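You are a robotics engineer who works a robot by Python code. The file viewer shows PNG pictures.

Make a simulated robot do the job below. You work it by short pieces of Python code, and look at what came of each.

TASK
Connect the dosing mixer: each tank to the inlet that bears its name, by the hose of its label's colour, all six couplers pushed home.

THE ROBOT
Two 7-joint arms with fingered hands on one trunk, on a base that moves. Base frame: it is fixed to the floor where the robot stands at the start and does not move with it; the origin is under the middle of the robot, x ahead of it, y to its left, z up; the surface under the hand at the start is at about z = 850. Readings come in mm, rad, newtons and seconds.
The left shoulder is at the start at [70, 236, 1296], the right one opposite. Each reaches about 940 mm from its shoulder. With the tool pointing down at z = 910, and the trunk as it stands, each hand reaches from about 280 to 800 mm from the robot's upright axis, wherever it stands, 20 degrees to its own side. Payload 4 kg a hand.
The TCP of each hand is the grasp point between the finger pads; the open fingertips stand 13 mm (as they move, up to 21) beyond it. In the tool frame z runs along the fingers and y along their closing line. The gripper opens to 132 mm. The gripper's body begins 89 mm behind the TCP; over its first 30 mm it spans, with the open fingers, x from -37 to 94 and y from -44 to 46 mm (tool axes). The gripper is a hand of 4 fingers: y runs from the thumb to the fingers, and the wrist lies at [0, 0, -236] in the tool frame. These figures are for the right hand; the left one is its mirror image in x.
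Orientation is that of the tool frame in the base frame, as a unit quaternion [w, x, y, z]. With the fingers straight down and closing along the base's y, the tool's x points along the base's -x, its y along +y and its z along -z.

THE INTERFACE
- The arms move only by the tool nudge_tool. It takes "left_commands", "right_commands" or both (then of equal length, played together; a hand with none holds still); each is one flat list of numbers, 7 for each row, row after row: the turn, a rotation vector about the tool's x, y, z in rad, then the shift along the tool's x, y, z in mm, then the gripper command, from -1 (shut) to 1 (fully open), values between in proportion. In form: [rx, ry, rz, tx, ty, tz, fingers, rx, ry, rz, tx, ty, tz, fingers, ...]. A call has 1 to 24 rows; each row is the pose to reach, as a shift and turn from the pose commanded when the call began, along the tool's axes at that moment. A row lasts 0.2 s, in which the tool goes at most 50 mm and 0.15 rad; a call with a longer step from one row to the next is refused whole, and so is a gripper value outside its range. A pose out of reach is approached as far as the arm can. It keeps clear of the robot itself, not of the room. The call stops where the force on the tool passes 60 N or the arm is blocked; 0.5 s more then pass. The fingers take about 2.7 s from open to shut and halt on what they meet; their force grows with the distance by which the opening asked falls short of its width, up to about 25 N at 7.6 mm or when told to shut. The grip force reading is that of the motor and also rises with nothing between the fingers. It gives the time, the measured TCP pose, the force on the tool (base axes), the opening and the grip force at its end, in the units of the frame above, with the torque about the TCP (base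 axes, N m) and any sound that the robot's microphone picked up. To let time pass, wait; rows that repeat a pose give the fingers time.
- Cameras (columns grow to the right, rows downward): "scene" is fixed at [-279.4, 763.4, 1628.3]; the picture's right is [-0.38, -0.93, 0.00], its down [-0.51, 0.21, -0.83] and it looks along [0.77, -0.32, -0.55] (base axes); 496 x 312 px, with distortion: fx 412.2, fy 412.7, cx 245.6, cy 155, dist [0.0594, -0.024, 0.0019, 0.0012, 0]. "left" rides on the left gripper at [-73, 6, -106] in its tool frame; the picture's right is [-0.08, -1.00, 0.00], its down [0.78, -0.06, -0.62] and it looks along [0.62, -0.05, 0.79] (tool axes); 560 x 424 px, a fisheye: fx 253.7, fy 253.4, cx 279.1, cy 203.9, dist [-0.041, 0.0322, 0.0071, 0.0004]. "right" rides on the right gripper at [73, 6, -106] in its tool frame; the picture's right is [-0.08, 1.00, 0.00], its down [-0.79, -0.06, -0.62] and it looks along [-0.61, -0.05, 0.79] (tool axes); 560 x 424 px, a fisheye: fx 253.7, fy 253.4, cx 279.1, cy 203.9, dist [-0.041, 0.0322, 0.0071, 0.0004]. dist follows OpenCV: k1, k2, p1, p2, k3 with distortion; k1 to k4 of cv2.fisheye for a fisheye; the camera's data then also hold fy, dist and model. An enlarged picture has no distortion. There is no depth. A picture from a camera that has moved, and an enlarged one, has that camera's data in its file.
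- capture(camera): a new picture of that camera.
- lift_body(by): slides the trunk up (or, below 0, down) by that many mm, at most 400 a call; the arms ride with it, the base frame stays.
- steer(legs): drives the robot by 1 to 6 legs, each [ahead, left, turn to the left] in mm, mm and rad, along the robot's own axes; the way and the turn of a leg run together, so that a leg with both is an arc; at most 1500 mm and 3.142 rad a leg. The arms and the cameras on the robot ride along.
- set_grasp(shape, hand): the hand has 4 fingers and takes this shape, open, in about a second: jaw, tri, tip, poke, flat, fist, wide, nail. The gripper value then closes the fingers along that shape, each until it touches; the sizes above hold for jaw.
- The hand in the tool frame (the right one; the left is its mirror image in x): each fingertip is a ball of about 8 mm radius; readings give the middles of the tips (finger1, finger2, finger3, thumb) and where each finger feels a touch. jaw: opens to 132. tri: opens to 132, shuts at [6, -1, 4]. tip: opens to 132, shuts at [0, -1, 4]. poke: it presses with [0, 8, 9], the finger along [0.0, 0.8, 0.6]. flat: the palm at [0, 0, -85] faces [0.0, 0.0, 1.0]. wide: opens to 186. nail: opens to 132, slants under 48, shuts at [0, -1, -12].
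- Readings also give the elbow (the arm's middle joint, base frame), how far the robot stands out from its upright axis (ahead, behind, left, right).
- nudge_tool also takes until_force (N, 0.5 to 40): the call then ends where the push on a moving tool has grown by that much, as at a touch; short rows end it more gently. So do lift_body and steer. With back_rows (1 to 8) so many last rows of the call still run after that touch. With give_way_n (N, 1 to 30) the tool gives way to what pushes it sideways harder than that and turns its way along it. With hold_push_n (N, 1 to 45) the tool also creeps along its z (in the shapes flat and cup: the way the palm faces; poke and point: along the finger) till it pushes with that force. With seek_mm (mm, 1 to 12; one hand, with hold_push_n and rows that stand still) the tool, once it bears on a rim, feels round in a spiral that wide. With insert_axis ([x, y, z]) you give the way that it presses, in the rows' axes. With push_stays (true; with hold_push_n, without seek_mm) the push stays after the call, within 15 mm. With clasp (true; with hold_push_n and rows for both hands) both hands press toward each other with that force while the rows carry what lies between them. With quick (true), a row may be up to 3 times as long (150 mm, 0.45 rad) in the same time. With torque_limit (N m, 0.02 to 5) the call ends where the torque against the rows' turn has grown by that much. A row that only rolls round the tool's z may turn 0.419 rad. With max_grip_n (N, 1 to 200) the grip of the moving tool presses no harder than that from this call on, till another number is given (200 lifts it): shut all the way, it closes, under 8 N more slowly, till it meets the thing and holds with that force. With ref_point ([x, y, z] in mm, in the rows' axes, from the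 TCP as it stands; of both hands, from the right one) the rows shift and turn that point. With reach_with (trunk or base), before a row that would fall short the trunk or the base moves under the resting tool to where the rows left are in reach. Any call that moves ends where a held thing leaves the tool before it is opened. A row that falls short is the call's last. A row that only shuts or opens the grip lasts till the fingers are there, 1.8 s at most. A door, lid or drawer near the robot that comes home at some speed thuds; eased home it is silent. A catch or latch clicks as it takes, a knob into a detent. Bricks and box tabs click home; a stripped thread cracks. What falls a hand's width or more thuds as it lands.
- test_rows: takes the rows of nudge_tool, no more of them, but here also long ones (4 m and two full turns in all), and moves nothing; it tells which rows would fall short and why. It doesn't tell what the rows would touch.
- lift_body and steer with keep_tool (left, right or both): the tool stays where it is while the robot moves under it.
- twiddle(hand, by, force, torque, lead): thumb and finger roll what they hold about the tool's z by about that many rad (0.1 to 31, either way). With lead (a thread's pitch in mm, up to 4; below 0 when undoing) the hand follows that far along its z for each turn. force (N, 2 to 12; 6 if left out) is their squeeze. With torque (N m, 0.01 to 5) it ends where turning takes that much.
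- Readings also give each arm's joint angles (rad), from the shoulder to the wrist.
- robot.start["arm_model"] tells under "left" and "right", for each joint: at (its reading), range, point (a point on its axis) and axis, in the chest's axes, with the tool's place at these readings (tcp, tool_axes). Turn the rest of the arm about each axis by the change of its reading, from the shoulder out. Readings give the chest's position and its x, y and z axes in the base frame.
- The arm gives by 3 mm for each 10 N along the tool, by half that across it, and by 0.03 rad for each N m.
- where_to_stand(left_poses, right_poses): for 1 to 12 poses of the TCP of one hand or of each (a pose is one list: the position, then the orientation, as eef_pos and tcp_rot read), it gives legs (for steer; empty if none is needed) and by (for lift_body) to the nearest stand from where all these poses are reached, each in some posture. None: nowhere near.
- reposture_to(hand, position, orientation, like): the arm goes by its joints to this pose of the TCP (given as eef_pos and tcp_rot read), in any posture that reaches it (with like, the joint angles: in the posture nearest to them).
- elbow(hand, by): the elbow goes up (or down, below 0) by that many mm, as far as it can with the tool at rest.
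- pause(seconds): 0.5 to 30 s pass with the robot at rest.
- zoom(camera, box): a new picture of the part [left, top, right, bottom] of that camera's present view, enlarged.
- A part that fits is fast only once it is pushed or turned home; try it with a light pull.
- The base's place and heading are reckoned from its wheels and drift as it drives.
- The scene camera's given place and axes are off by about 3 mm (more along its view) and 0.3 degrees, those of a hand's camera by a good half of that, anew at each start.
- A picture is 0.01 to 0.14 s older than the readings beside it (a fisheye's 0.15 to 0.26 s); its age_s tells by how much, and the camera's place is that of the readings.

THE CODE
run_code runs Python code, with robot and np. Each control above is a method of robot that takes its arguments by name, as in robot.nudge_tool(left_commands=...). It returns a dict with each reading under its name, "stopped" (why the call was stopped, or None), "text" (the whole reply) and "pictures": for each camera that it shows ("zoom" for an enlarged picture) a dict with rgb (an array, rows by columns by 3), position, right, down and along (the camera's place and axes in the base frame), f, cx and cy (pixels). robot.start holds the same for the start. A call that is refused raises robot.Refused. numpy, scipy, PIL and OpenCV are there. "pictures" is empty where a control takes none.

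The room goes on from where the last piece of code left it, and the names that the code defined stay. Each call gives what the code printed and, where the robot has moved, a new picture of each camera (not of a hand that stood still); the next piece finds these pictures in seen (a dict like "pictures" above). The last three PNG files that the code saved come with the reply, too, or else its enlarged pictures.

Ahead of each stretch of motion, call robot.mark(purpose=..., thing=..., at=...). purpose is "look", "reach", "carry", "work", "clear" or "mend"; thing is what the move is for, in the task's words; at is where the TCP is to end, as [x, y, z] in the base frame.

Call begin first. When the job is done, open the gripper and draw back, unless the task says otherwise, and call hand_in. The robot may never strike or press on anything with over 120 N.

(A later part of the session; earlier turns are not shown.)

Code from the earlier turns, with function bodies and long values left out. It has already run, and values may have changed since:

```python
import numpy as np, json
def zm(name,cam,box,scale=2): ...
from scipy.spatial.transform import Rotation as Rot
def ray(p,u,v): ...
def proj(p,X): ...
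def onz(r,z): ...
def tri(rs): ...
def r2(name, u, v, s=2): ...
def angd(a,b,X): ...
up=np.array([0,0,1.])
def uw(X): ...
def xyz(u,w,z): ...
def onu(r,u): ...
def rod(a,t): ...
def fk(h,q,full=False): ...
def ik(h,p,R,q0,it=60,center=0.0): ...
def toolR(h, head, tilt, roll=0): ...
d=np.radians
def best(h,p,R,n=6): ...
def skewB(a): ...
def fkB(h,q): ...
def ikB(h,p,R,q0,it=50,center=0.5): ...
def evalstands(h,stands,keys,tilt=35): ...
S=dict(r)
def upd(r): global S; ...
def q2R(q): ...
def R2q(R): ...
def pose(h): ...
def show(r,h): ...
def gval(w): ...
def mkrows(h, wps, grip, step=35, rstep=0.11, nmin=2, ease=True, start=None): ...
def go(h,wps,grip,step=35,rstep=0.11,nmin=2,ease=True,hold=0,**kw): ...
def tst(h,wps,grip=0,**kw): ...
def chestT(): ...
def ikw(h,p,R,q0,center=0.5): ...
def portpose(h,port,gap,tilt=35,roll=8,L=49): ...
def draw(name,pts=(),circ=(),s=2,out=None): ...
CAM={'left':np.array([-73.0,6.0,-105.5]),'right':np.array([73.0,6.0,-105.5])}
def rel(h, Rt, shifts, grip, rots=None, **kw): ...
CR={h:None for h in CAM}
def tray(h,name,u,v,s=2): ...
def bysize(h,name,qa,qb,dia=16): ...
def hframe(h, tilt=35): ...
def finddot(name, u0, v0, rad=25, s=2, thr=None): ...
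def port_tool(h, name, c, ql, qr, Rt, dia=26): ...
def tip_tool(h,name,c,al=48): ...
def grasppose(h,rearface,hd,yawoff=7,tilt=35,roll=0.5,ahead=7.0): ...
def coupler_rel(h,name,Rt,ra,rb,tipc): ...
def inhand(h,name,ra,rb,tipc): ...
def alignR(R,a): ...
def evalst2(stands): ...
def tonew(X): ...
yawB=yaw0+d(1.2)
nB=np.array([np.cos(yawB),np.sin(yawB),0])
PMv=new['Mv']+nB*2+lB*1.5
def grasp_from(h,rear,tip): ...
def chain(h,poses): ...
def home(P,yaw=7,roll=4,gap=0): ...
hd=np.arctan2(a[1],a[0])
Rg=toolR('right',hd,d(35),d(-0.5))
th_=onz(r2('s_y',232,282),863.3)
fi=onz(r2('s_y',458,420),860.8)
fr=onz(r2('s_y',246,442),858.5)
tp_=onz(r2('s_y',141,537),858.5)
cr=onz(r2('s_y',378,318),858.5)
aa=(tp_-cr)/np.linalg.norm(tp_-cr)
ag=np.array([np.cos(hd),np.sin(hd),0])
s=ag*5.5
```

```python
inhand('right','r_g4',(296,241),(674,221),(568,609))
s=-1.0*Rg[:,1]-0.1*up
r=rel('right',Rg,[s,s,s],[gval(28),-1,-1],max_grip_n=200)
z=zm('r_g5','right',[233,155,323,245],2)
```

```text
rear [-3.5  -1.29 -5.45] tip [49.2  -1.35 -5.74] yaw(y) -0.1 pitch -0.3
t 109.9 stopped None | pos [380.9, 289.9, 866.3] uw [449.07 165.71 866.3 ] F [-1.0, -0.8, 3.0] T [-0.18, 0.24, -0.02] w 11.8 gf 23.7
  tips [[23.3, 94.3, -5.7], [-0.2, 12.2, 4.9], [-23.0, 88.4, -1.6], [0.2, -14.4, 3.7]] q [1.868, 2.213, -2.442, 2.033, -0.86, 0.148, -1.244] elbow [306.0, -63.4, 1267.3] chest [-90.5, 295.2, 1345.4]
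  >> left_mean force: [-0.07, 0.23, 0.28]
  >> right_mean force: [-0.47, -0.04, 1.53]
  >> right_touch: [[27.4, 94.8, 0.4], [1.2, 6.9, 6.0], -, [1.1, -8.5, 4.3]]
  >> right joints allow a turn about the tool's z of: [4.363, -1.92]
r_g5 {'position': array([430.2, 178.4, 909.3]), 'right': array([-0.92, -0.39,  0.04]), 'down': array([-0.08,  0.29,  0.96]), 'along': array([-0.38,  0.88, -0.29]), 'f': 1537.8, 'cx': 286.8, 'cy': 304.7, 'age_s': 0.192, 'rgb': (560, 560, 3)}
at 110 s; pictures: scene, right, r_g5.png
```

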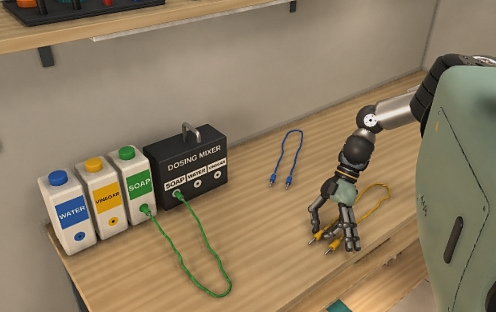

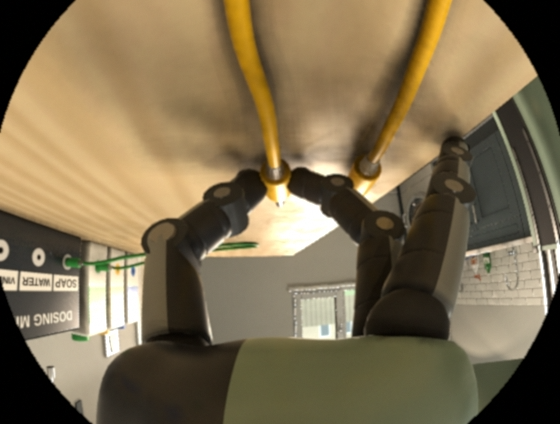

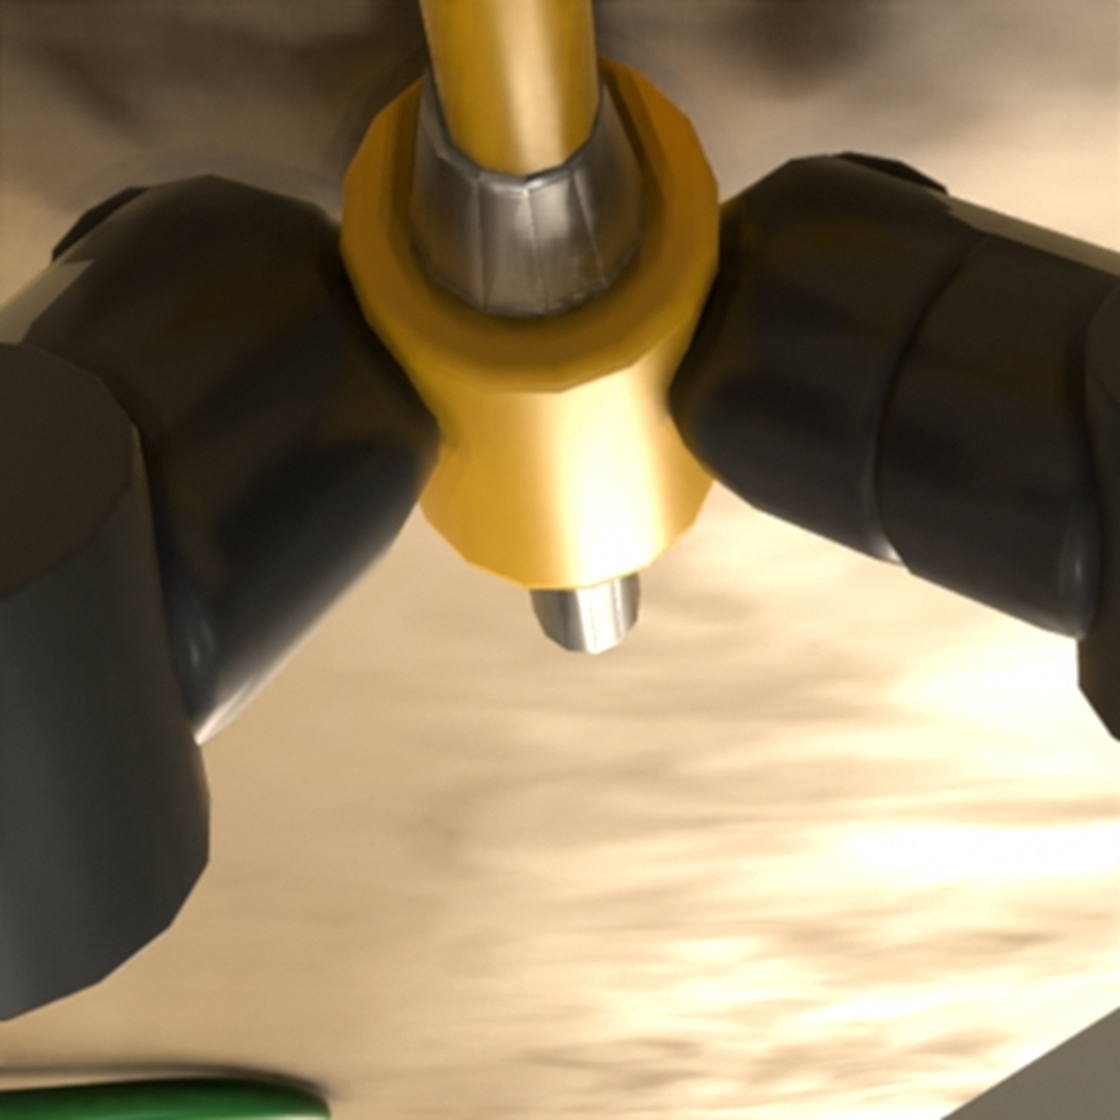

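```python
robot.mark(purpose='carry',thing='yellow hose, first coupler to the VINEGAR inlet',at=(PMv-nB*65+up*5).round().tolist())
r=rel('right',Rg,[up*2,up*7,up*14,up*20],-1)
z=zm('r_g5','right',[233,155,323,245],2)
```

```text
t 111.2 stopped None | pos [381.4, 287.4, 884.1] uw [448.82 163.18 884.1 ] F [0.2, 0.6, 0.5] T [0.0, 0.03, 0.02] w 11.9 gf 10.8
  tips [[23.1, 86.2, 0.3], [-0.2, 12.2, 4.9], [-23.2, 78.1, 4.2], [-1.1, -15.1, 2.6]] q [1.824, 2.232, -2.363, 2.079, -0.885, 0.161, -1.222] elbow [300.3, -67.4, 1275.5] chest [-90.1, 295.3, 1345.3]
  >> right_touch: [-, [1.7, 6.7, 6.3], -, [1.0, -8.4, 5.3]]
  >> right joints allow a turn about the tool's z of: [4.363, -1.92]
r_g5 {'position': array([429.5, 178.3, 927.8]), 'right': array([-0.92, -0.39,  0.04]), 'down': array([-0.08,  0.28,  0.96]), 'along': array([-0.38,  0.88, -0.29]), 'f': 1537.8, 'cx': 286.8, 'cy': 304.7, 'age_s': 0.222, 'rgb': (560, 560, 3)}
at 111 s; pictures: scene, right, r_g5.png
```

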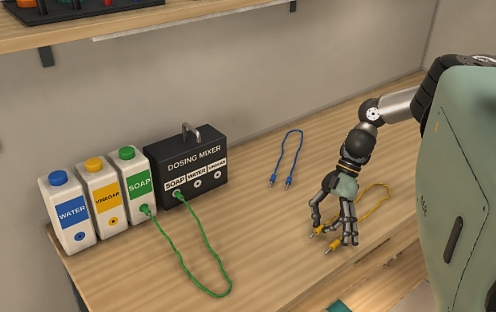

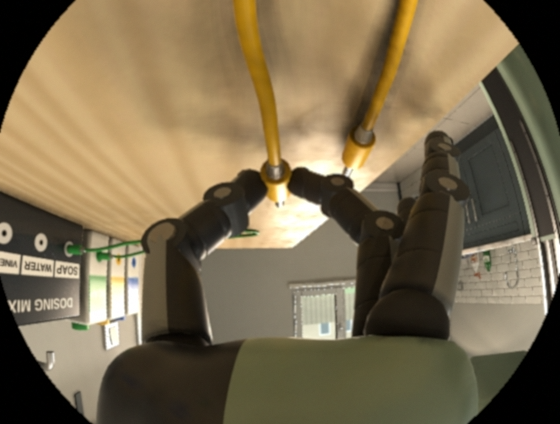

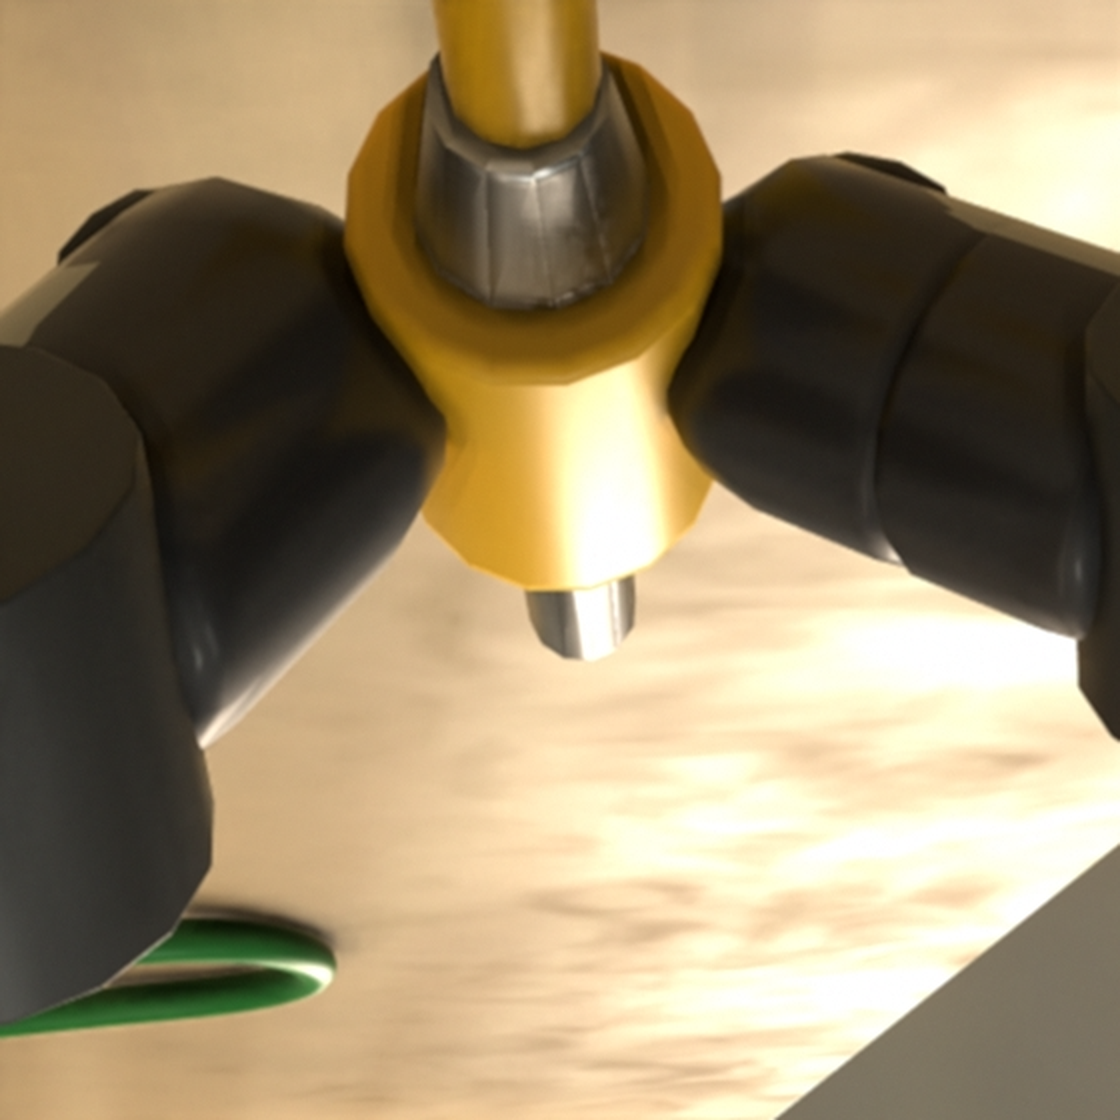

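```python
TT,aT=inhand('right','r_g5',(346,225),(722,200),(581,610))
Ri=alignR(toolR('right',yawB,d(35),d(3)),aT)
pI=PMv-nB*17-Ri@TT
p,R=pose('right')
wps=[(xyz(540,225,903),toolR('right',yawB+d(58),d(35),d(1))),(pI-nB*35+up*2,toolR('right',yawB+d(6),d(35),d(3))),(pI,Ri)]
t=tst('right',wps,step=22,rstep=0.095)
if 'every row is in reach' in t['text']:
    r=go('right',wps,-1,step=22,rstep=0.095);print(uw(np.array(r['right_elbow'])))
    z=zm('r_p1','right',[233,155,323,245],2)
```

```text
rear [-3.12  0.67 -6.27] tip [49.56 -0.64 -5.74] yaw(y) -1.4 pitch 0.6
21 rows: every row is in reach
right fingertips at the last pose, as now bent (base frame): [[560.0, 539.0, 899.0], [605.0, 476.0, 904.0], [601.0, 543.0, 921.0], [612.0, 450.0, 904.0]]
t 119.2 stopped stopped in row 21 (right hand): the held thing left the tool; the commanded pose is now the measured one | pos [602.9, 462.6, 907.2] uw [711.9  265.87 907.2 ] F [-1.2, -1.2, -0.8] T [0.03, 0.03, -0.03] w 0.2 gf 2.4
  tips [[22.9, 100.3, -10.9], [-0.4, 5.3, 5.3], [-22.7, 100.8, -11.0], [0.0, -9.8, 3.7]] q [0.407, 1.377, -0.841, 1.927, -0.796, -0.803, 0.895] elbow [462.3, 110.4, 1270.1] chest [-89.1, 297.1, 1343.2]
  >> right joints allow a turn about the tool's z of: [2.094, -3.84]
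  >> stopped in row 21 (right hand): the held thing left the tool; the commanded pose is now the measured one
[ 474.37  -29.75 1270.1 ]
r_p1 {'position': array([487.5, 426.3, 952.6]), 'right': array([-0.27,  0.96,  0.1 ]), 'down': array([ 0.32, -0.01,  0.95]), 'along': array([ 0.91,  0.29, -0.3 ]), 'f': 1537.8, 'cx': 286.8, 'cy': 304.7, 'age_s': 0.211, 'rgb': (560, 560, 3)}
at 119 s; pictures: scene, right, r_p1.png
```

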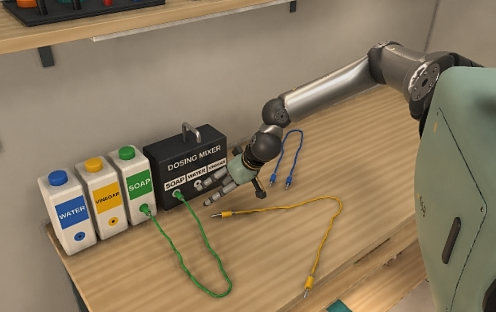

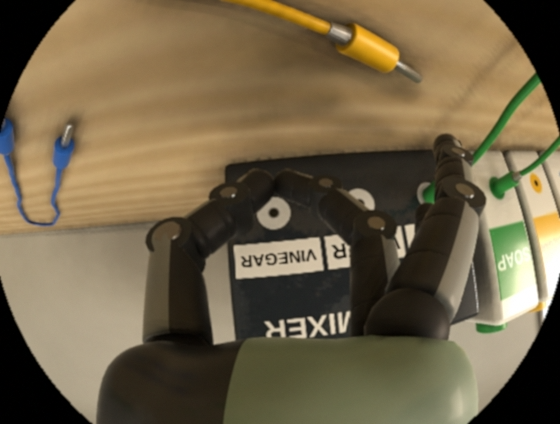

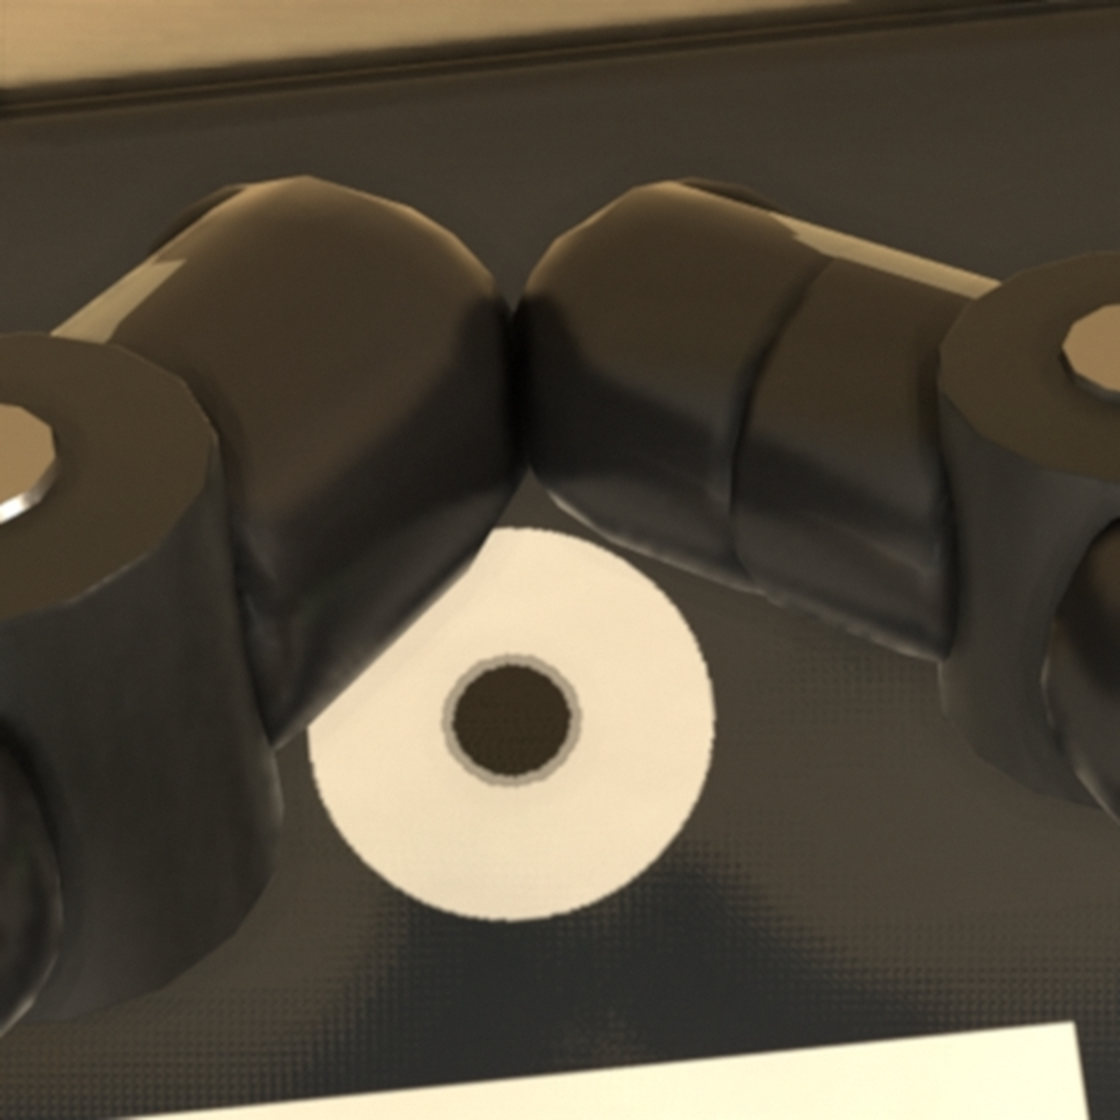

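```python
z=zm('s_y','scene',[195,180,365,305],2)
z=zm('r_g','right',[310,5,430,110],2)
```

```text
s_y {'position': array([-279.4,  763.4, 1628.3]), 'right': array([-0.38, -0.93,  0.  ]), 'down': array([-0.51,  0.21, -0.83]), 'along': array([ 0.77, -0.32, -0.55]), 'f': 1038.9, 'cx': 162.1, 'cy': -62.5, 'age_s': 0.081, 'rgb': (312, 496, 3)}
r_g {'position': array([487.5, 426.3, 952.6]), 'right': array([-0.27,  0.96,  0.1 ]), 'down': array([ 0.32, -0.01,  0.95]), 'along': array([ 0.91,  0.29, -0.3 ]), 'f': 688.1, 'cx': -79.2, 'cy': 830.3, 'age_s': 0.211, 'rgb': (560, 560, 3)}
at 119 s; pictures: s_y.png, r_g.png
```

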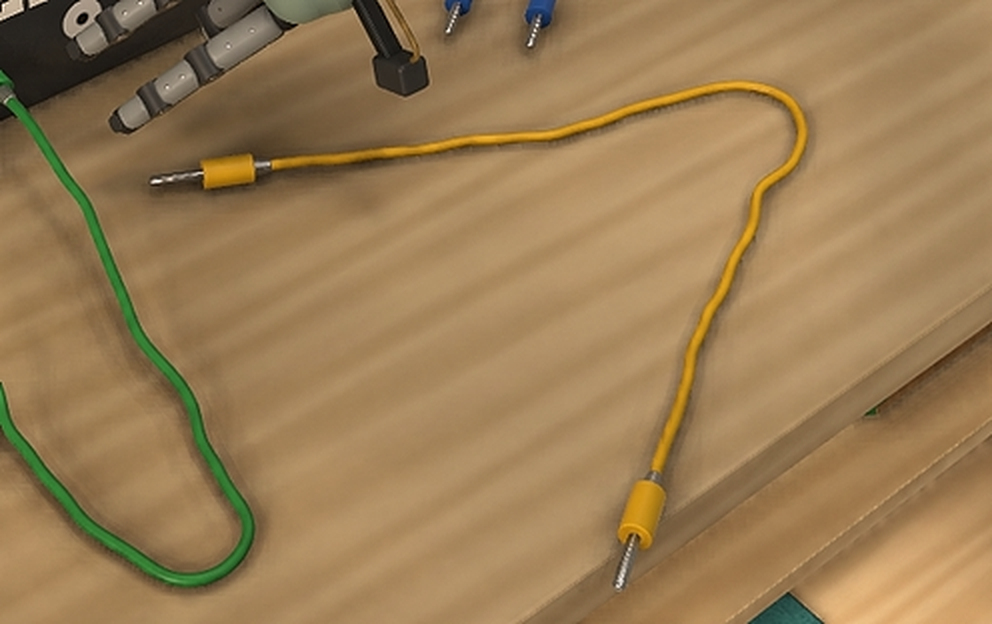

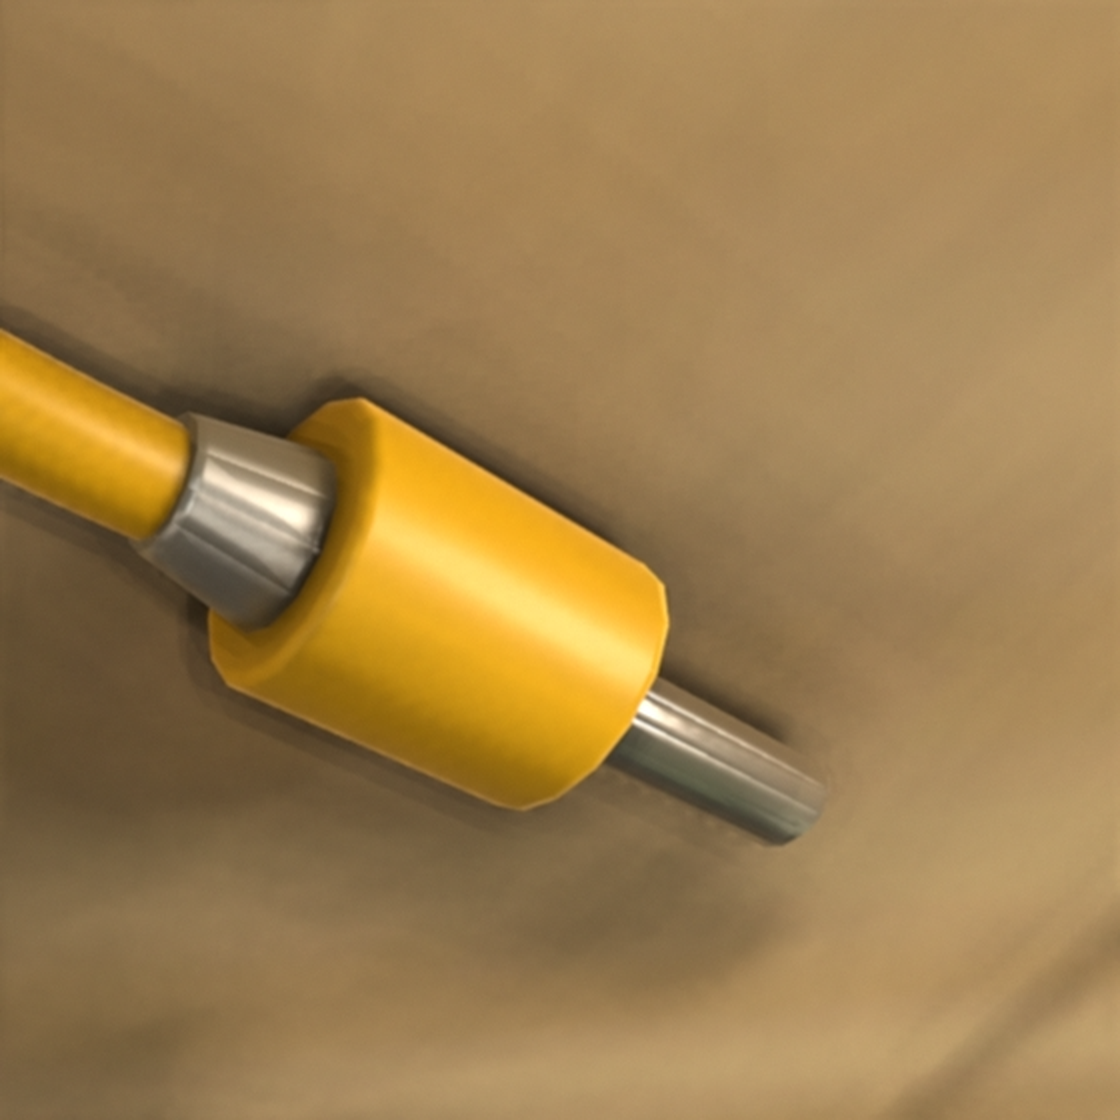

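```python
SB=np.array([-5.2,6.0,0])  # scene bias at bench height, from the green coupler
def sc_pt(name,q,z=858.5): return tonew(onz(r2(name,*q),z)+SB)
y2r,y2t=sc_pt('s_y',(272,165)),sc_pt('s_y',(151,181));y1r,y1t=sc_pt('s_y',(656,472)),sc_pt('s_y',(620,587))
for n_,r_,t_ in (('y2',y2r,y2t),('y1',y1r,y1t)):
    v=uw(t_-r_);print(n_,uw(r_),uw(t_),np.degrees(np.arctan2(v[1],v[0])),np.linalg.norm(v))
print('edge',uw(sc_pt('s_y',(525,620),851)),uw(sc_pt('s_y',(990,285),851)))
print('hand cam y2',uw(onz(r2('r_g',293,541),859.5)),uw(onz(r2('r_g',795,808),859.5)))
b1r,b1t=sc_pt('s_gb',(236,100)),sc_pt('s_gb',(182,257));b2r,b2t=sc_pt('s_gb',(423,128)),sc_pt('s_gb',(377,289))
print(uw(b1r),uw(b1t),uw(b2r),uw(b2t))
x,y,th=S['robot x, y, heading'];print('stand',uw(np.array([x,y,0])),np.degrees(th-yawB))
T2={'y2':(668,318,856,63,8,1),'y1':(362,300,866,128,20,-10),'b1':(700,112,856,127,8,1),'b2':(660,83,856,127,8,1),
   'Tb':(752,672,890,4,8,4),'Ty':(752,587,890,4,8,4),'Mw':(752,333,890,4,8,20),'Mv':(752,263,890,4,8,4)}
st=[(0,wb,hb,z) for z in (1200,1270,1344) for hb in (30,42) for wb in (309,380,450)]
sc,q=evalst2(st);print(list(T2))
for s,x in zip(st,sc):print(s,x,round(x.min(),2))
```

```text
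y2 [646.94 293.48 858.5 ] [677.33 353.88 858.5 ] 63.2906619332745 67.61148502973974
y1 [363.18 280.76 858.5 ] [327.46 339.77 858.5 ] 121.19530964871643 68.97886977646388
edge [344.55 380.49 851.  ] [347.26  48.68 851.  ]
hand cam y2 [654.84 301.99 859.5 ] [679.55 350.76 859.5 ]
[719.52  82.6  858.5 ] [677.  138.2 858.5] [679.87  52.15 858.5 ] [636.94 108.15 858.5 ]
stand [  0.46 309.     0.  ] 42.05221142108662
['y2', 'y1', 'b1', 'b2', 'Tb', 'Ty', 'Mw', 'Mv']
(0, 309, 30, 1200) [ 0.31 -0.78  0.35  0.39 -0.48  0.32  0.39  0.26] -0.78
(0, 380, 30, 1200) [ 0.27 -1.09  0.37  0.42  0.28  0.32  0.36  0.23] -1.09
(0, 450, 30, 1200) [ 0.21 -0.81  0.37  0.44  0.39  0.29  0.32  0.18] -0.81
(0, 309, 42, 1200) [ 0.21 -1.71 -0.2   0.47  0.41  0.27  0.32  0.14] -1.71
(0, 380, 42, 1200) [ 0.14 -1.52  0.02  0.59  0.31  0.27  0.28  0.07] -1.52
(0, 450, 42, 1200) [ 0.18 -1.04  0.6   0.58  0.27  0.26  0.26  0.04] -1.04
(0, 309, 30, 1270) [ 0.36  0.03  0.35  0.37 -0.59  0.29  0.47  0.32] -0.59
(0, 380, 30, 1270) [ 0.35 -0.04  0.35  0.38 -0.13  0.47  0.45  0.3 ] -0.13
(0, 450, 30, 1270) [0.33 0.02 0.33 0.37 0.45 0.32 0.44 0.29] 0.02
(0, 309, 42, 1270) [ 0.33 -0.57  0.18  0.27 -0.02  0.39  0.46  0.26] -0.57
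(0, 380, 42, 1270) [ 0.32 -0.57  0.18  0.45  0.48  0.31  0.46  0.24] -0.57
(0, 450, 42, 1270) [ 0.35 -0.04  0.21  0.6   0.31  0.31  0.47  0.26] -0.04
(0, 309, 30, 1344) [ 0.44  0.2   0.35  0.36 -0.8  -0.18  0.56  0.39] -0.8
(0, 380, 30, 1344) [ 0.45  0.17  0.34  0.36 -0.27  0.46  0.56  0.4 ] -0.27
(0, 450, 30, 1344) [0.46 0.19 0.35 0.34 0.42 0.42 0.56 0.4 ] 0.19
(0, 309, 42, 1344) [ 0.46  0.11  0.37  0.44 -0.23  0.5   0.61  0.39] -0.23
(0, 380, 42, 1344) [0.5  0.11 0.39 0.51 0.48 0.45 0.64 0.42] 0.11
(0, 450, 42, 1344) [0.55 0.17 0.41 0.59 0.45 0.37 0.67 0.46] 0.17
at 119 s; pictures: none, as the robot has not moved
```

```python
def nailpose(rear_face,hd,ahead=9,tilt=8,roll=1.5,z=890):
    a=np.array([np.cos(hd),np.sin(hd),0]);R=toolR('right',hd,d(tilt),d(roll));p=rear_face+a*ahead-R@np.array([0,-1,-12.]);p[2]=z;return p,R
a=(y2t-y2r)/np.linalg.norm(y2t-y2r);hd=np.arctan2(a[1],a[0])
pre,Rg=nailpose(y2r+a*11,hd)
t=tst('right',[(pre,Rg),(pre-up*45,Rg)])
if 'every row is in reach' in t['text']:
    robot.mark(purpose='mend',thing='yellow hose, first coupler',at=(pre-up*41).round().tolist())
    show(robot.set_grasp(shape='nail',hand='right'),'right')
    p,R=pose('right')
    r=go('right',[(pre,Rg)],gval(27),step=12,rstep=0.11,nmin=11);print(uw(np.array(r['right_elbow'])))
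    z=zm('r_n','right',[220,110,340,250],2)
```

```text
14 rows: every row is in reach
right fingertips at the last pose, as now bent (base frame): [[431.0, 484.0, 855.0], [529.0, 493.0, 840.0], [439.0, 529.0, 862.0], [545.0, 490.0, 841.0]]
t 120.1 stopped None | pos [603.0, 462.7, 906.9] uw [712.02 265.94 906.9 ] F [0.1, 0.3, 0.2] T [-0.01, 0.01, 0.01] w 132.3 gf 0.1
  tips [[22.9, 102.8, -13.0], [0.0, 68.9, 7.6], [-23.4, 101.9, -12.2], [1.0, -68.9, 7.3]] q [0.407, 1.375, -0.841, 1.927, -0.796, -0.803, 0.894] elbow [462.3, 110.4, 1270.1] chest [-88.9, 297.3, 1343.2]
t 123.9 stopped None | pos [535.3, 490.3, 891.2] uw [655.37 312.14 891.2 ] F [0.6, 0.4, 0.0] T [-0.01, 0.0, 0.03] w 26.3 gf 0.0
  tips [[23.0, 102.6, -12.6], [0.7, 21.4, -11.9], [-22.6, 98.8, -9.1], [-0.9, -22.8, -11.9]] q [0.684, 1.187, -0.852, 1.637, -1.314, -0.267, -0.087] elbow [475.9, 169.2, 1239.7] chest [-88.8, 297.5, 1343.2]
  >> right joints allow a turn about the tool's z of: [3.142, -2.967]
[ 504.58   22.49 1239.7 ]
r_n {'position': array([516.6, 403.7, 985.6]), 'right': array([-0.97,  0.24,  0.04]), 'down': array([0.2 , 0.67, 0.72]), 'along': array([ 0.15,  0.7 , -0.7 ]), 'f': 952.9, 'cx': 276.0, 'cy': 380.5, 'age_s': 0.215, 'rgb': (560, 560, 3)}
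at 124 s; pictures: scene, right, r_n.png
```

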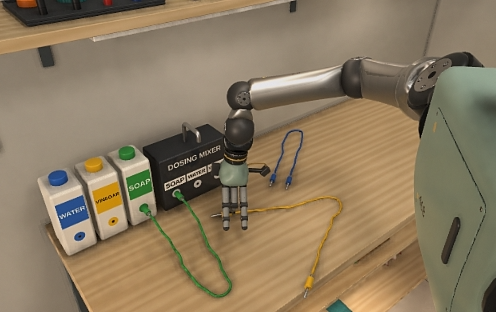

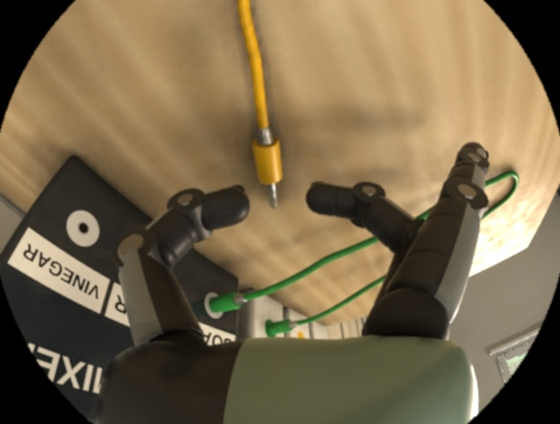

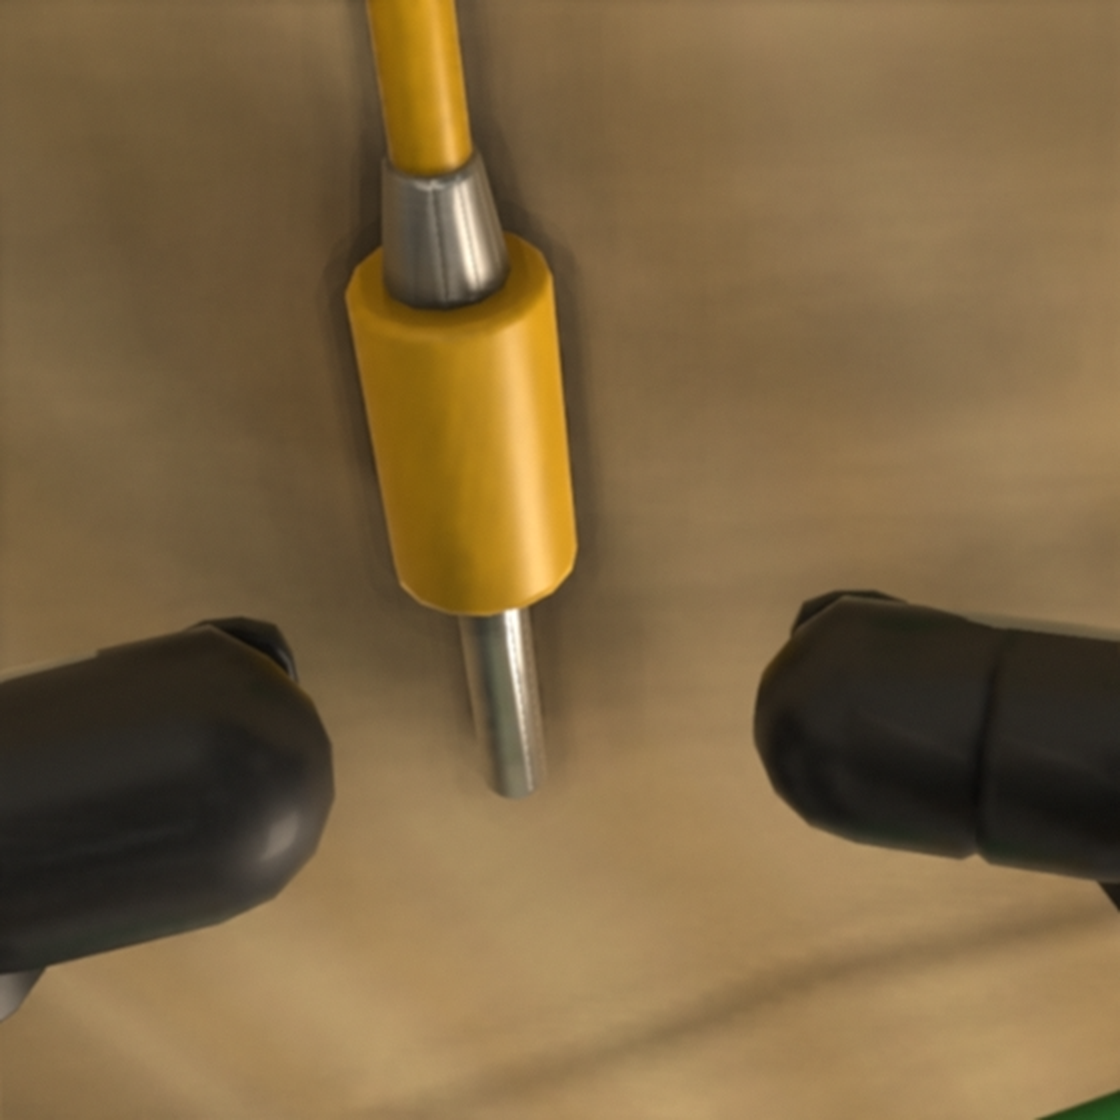

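```python
Rw,a=coupler_rel('right','r_n',Rg,(346,297),(553,279),(515,778))
hd=np.arctan2(a[1],a[0]);Rm=Rg;Rg=toolR('right',hd,d(8),d(1.5));rv=Rot.from_matrix(Rg@Rm.T).as_rotvec()
sh=Rw+a*8.5-Rg@np.array([0,-0.3,-12.0]);print(sh,np.degrees(rv));sh[2]=0;H0=42.0
F=[(0.3,3),(0.7,8),(1,13),(1,18),(1,23),(1,28),(1,32.5),(1,H0-6),(1,H0-4)]+[(1,H0+x) for x in (-2.5,-1.3,0,1.2,2.4,3.6,4.8,6)]
r=rel('right',Rm,[sh*f-up*s for f,s in F],gval(27),rots=[rv*f for f,s in F],until_force=2.5)
z=zm('r_n4','right',[225,150,335,260],2)
```

```text
rear rel [  2.59  -8.45 -28.15] len 51.70572066689739 heading 80.37977955018823 abs z 863.0513897382298
[  3.69   1.68 -40.02] [0.   0.   0.07]
t 127.5 stopped stopped in row 15 (right hand): the force on the tool changed by as much as was asked; the commanded pose now lies on the row's line, as far along as the tool got | pos [539.1, 491.3, 847.4] uw [659.29 311.99 847.4 ] F [0.8, -0.6, 0.1] T [0.01, 0.03, 0.01] w 27.1 gf 0.1
  tips [[23.0, 102.6, -12.6], [0.7, 21.4, -11.9], [-23.0, 97.7, -7.4], [0.0, -23.0, -13.4]] q [0.641, 1.136, -0.883, 1.541, -1.222, -0.291, -0.169] elbow [471.5, 180.2, 1219.5] chest [-88.5, 298.3, 1343.2]
  >> right joints allow a turn about the tool's z of: [3.316, -2.967]
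  >> stopped in row 15 (right hand): the force on the tool changed by as much as was asked; the commanded pose now lies on the row's line, as far along as the tool got
r_n4 {'position': array([520.8, 406.6, 940.9]), 'right': array([-0.97,  0.24,  0.04]), 'down': array([0.2 , 0.67, 0.72]), 'along': array([ 0.15,  0.7 , -0.7 ]), 'f': 1244.0, 'cx': 275.1, 'cy': 274.2, 'age_s': 0.199, 'rgb': (560, 560, 3)}
at 127 s; pictures: scene, right, r_n4.png
```

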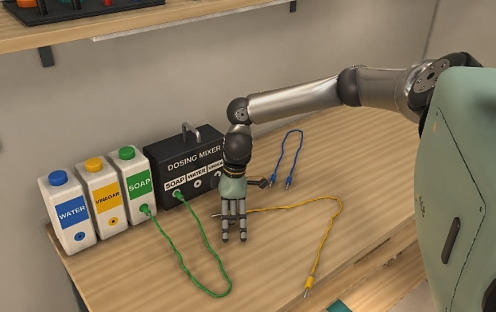

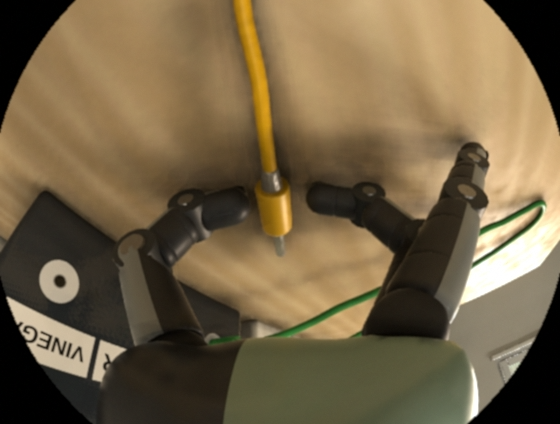

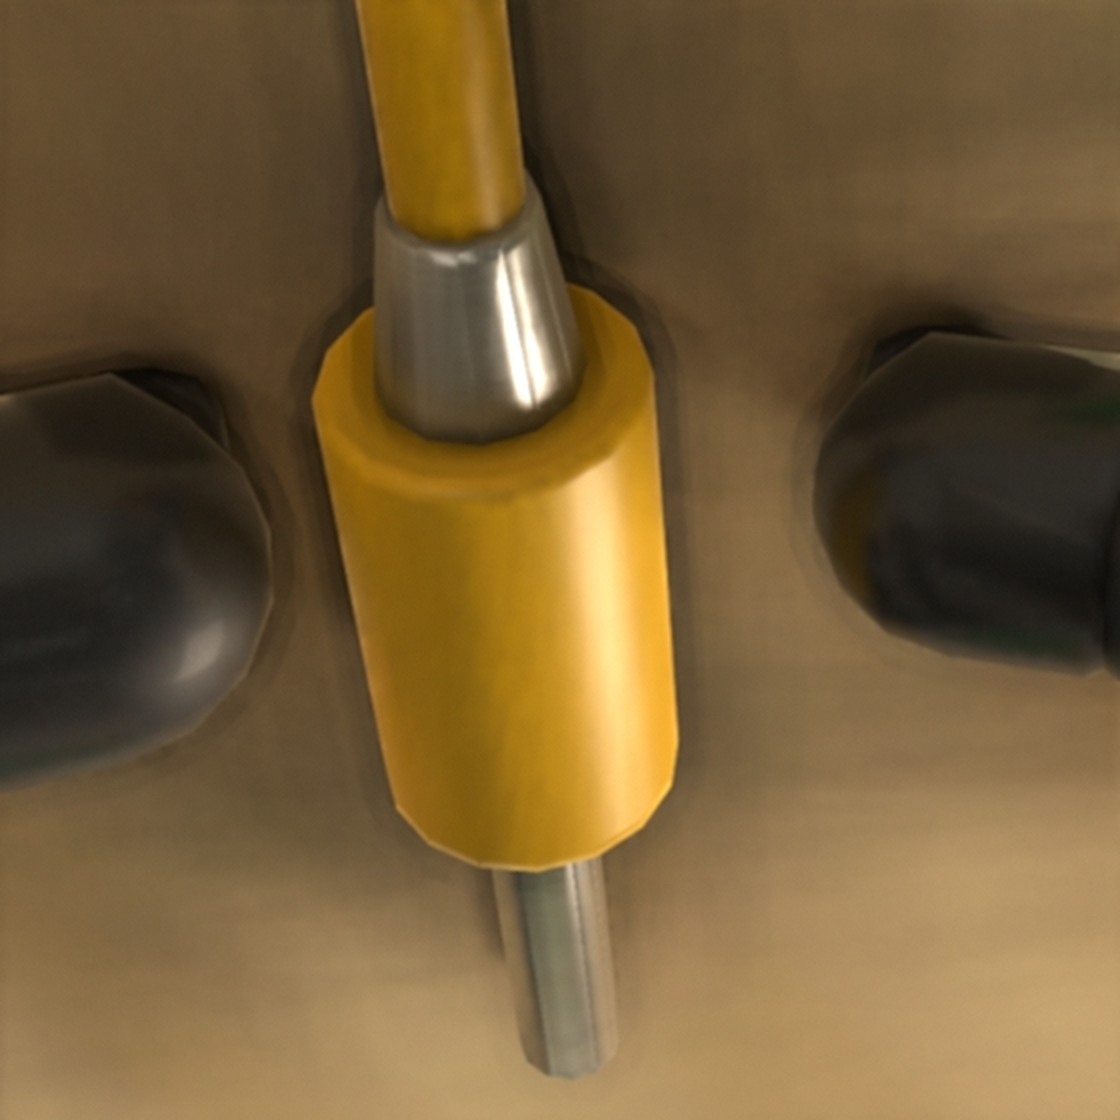

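```python
def inh(name,ra,rb,tipc,tilt=8,h='right'):
    Rr=bysize(h,name,ra,rb,15);o,dd=tray(h,name,*tipc);w=o-Rr;b=w@dd;t=-b+np.sqrt(b*b-w@w+52.7**2);Tt=o+dd*t
    a=(Tt-Rr)/52.7;Hf=hframe(h,tilt);A=Hf.T@a;pc=np.array([0,0,-12.])
    print('rel. pads: rear',Hf.T@(Rr-pc),'tip',Hf.T@(Tt-pc),'yaw(y)',round(np.degrees(np.arctan2(A[1],A[0])),1),'pitch',round(np.degrees(np.arcsin(A[2])),1));return Tt,a
inh('r_n4',(312,402),(655,378),(569,1045))
s=-0.8*Rg[:,1]-0.2*up
r=rel('right',Rg,[s,s,s],[gval(27),-1,-1],max_grip_n=200)
z=zm('r_n5','right',[225,150,335,260],2)
```

```text
rel. pads: rear [-7.83 -0.58 -0.07] tip [44.86 -0.58 -0.37] yaw(y) 0.0 pitch -0.3
t 129.3 stopped None | pos [539.0, 491.5, 848.6] uw [659.26 312.21 848.6 ] F [-1.1, 0.2, 3.9] T [0.01, 0.29, -0.02] w 9.4 gf 25.1
  tips [[22.7, 97.3, -7.1], [-0.4, 10.8, -11.5], [-23.2, 90.2, -2.0], [-0.2, -15.6, -13.2]] q [0.642, 1.134, -0.883, 1.534, -1.225, -0.281, -0.173] elbow [471.5, 180.2, 1219.5] chest [-88.9, 298.1, 1343.2]
  >> left_mean force: [0.08, -0.03, 0.03]
  >> right_mean force: [-0.53, -0.11, 1.79]
  >> right_touch: [[24.1, 96.9, -1.2], [0.2, 6.0, -11.3], [-21.8, 90.2, 5.0], [0.0, -9.5, -12.1]]
  >> right joints allow a turn about the tool's z of: [3.316, -2.967]
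r_n5 {'position': array([522.1, 407.1, 943.2]), 'right': array([-0.97,  0.24,  0.05]), 'down': array([0.2 , 0.67, 0.72]), 'along': array([ 0.14,  0.7 , -0.7 ]), 'f': 1244.0, 'cx': 275.1, 'cy': 274.2, 'age_s': 0.208, 'rgb': (560, 560, 3)}
at 129 s; pictures: scene, right, r_n5.png
```

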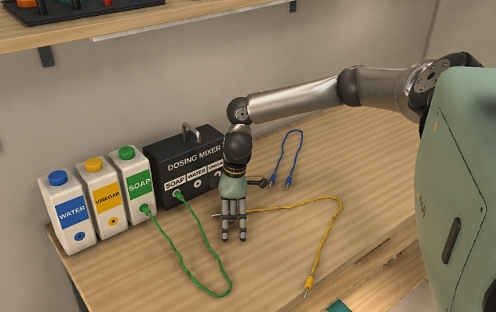

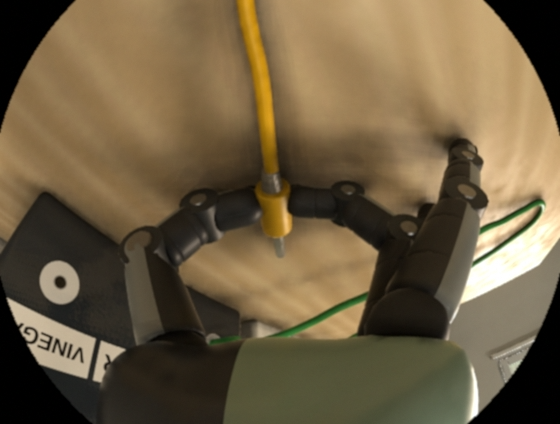

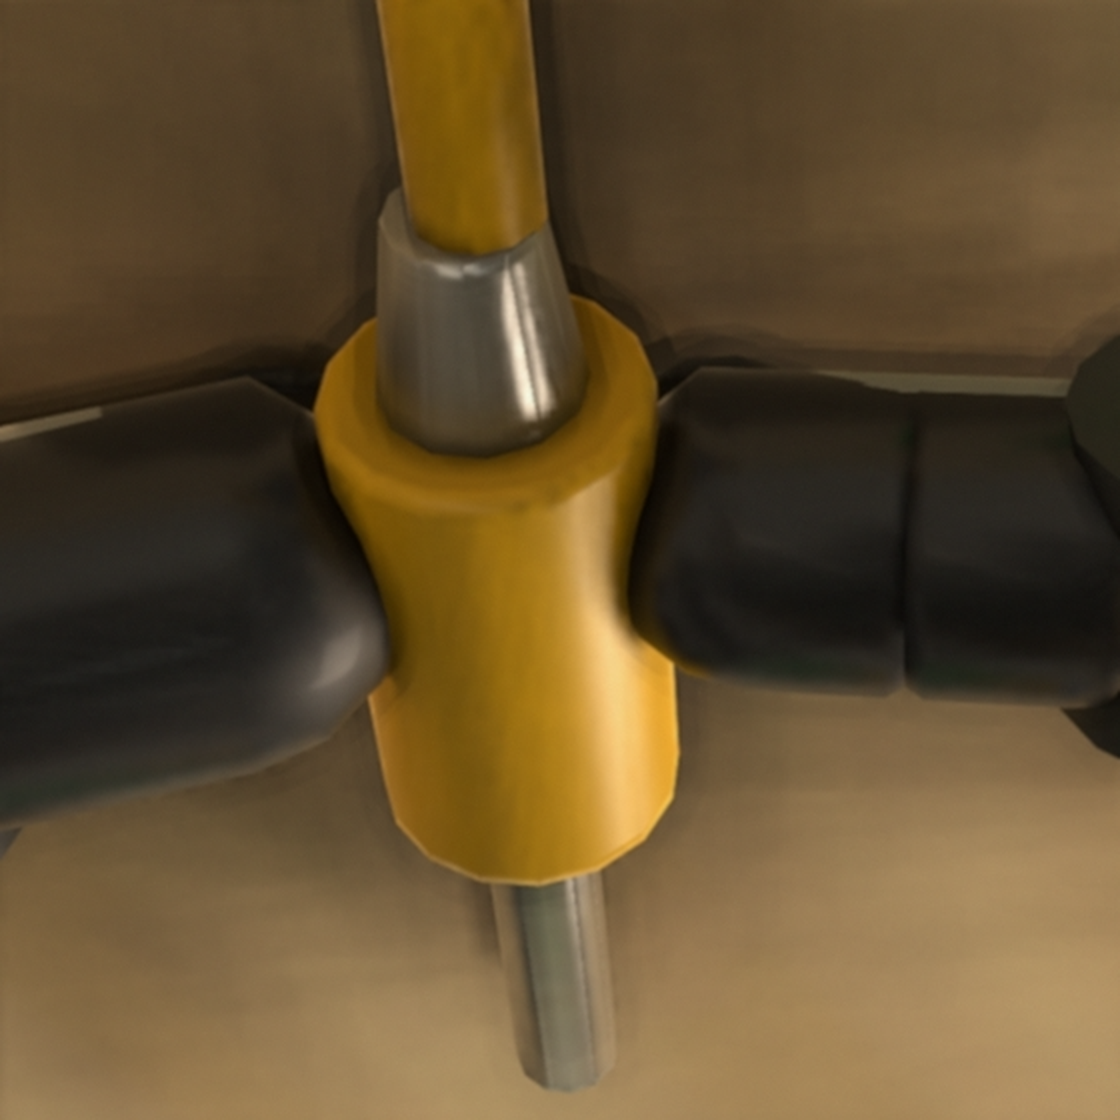

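```python
Pw=np.array([603.0,462.7,907.0])+Ri@port_tool('right','r_p1',(512,720),(309,728),(715,716),Ri);print(uw(Pw),uw(PMv))
TT,aT=inh('r_n5',(313,415),(659,390),(568,1057))
Ri=alignR(toolR('right',yawB,d(8),d(3)),aT)
pI=Pw-nB*15-Ri@TT
p,R=pose('right')
wps=[(p+up*18,Rg),((p+pI)/2+up*20-nB*12,toolR('right',yawB+d(28),d(8),d(2))),(pI,Ri)]
t=tst('right',wps,step=14,rstep=0.11)
if 'every row is in reach' in t['text']:
    robot.mark(purpose='carry',thing='yellow hose, first coupler to the VINEGAR inlet',at=pI.round().tolist())
    r=go('right',wps,-1,step=14,rstep=0.11);print(uw(np.array(r['right_elbow'])))
    z=zm('r_p2','right',[225,165,335,275],2)
```

```text
[786.18 261.63 899.82] [781.86 263.44 899.5 ]
rel. pads: rear [-8.1  -0.44  1.03] tip [44.6  -0.63  0.61] yaw(y) -0.2 pitch -0.5
14 rows: every row is in reach
right fingertips at the last pose, as now bent (base frame): [[567.0, 551.0, 896.0], [614.0, 475.0, 899.0], [614.0, 558.0, 897.0], [622.0, 449.0, 899.0]]
t 132.5 stopped None | pos [621.4, 464.8, 886.9] uw [730.23 262.56 886.9 ] F [-0.2, 0.0, 0.9] T [0.01, -0.02, 0.0] w 9.1 gf 25.2
  tips [[23.8, 89.0, -0.8], [-0.4, 10.8, -11.5], [-22.6, 78.7, 3.9], [-0.2, -15.6, -13.2]] q [0.649, 1.161, -0.752, 1.442, -1.318, -0.398, 0.801] elbow [473.9, 176.0, 1230.9] chest [-88.1, 298.4, 1343.2]
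  >> right_touch: [-, [-0.3, 6.7, -10.5], -, [0.1, -9.0, -11.8]]
  >> right joints allow a turn about the tool's z of: [2.269, -3.84]
[ 504.66   29.58 1230.9 ]
r_p2 {'position': array([534. , 439.9, 978.6]), 'right': array([-0.23,  0.97,  0.06]), 'down': array([0.68, 0.12, 0.73]), 'along': array([ 0.7 ,  0.2 , -0.68]), 'f': 1231.6, 'cx': 275.1, 'cy': 195.4, 'age_s': 0.216, 'rgb': (560, 560, 3)}
at 133 s; pictures: scene, right, r_p2.png
```

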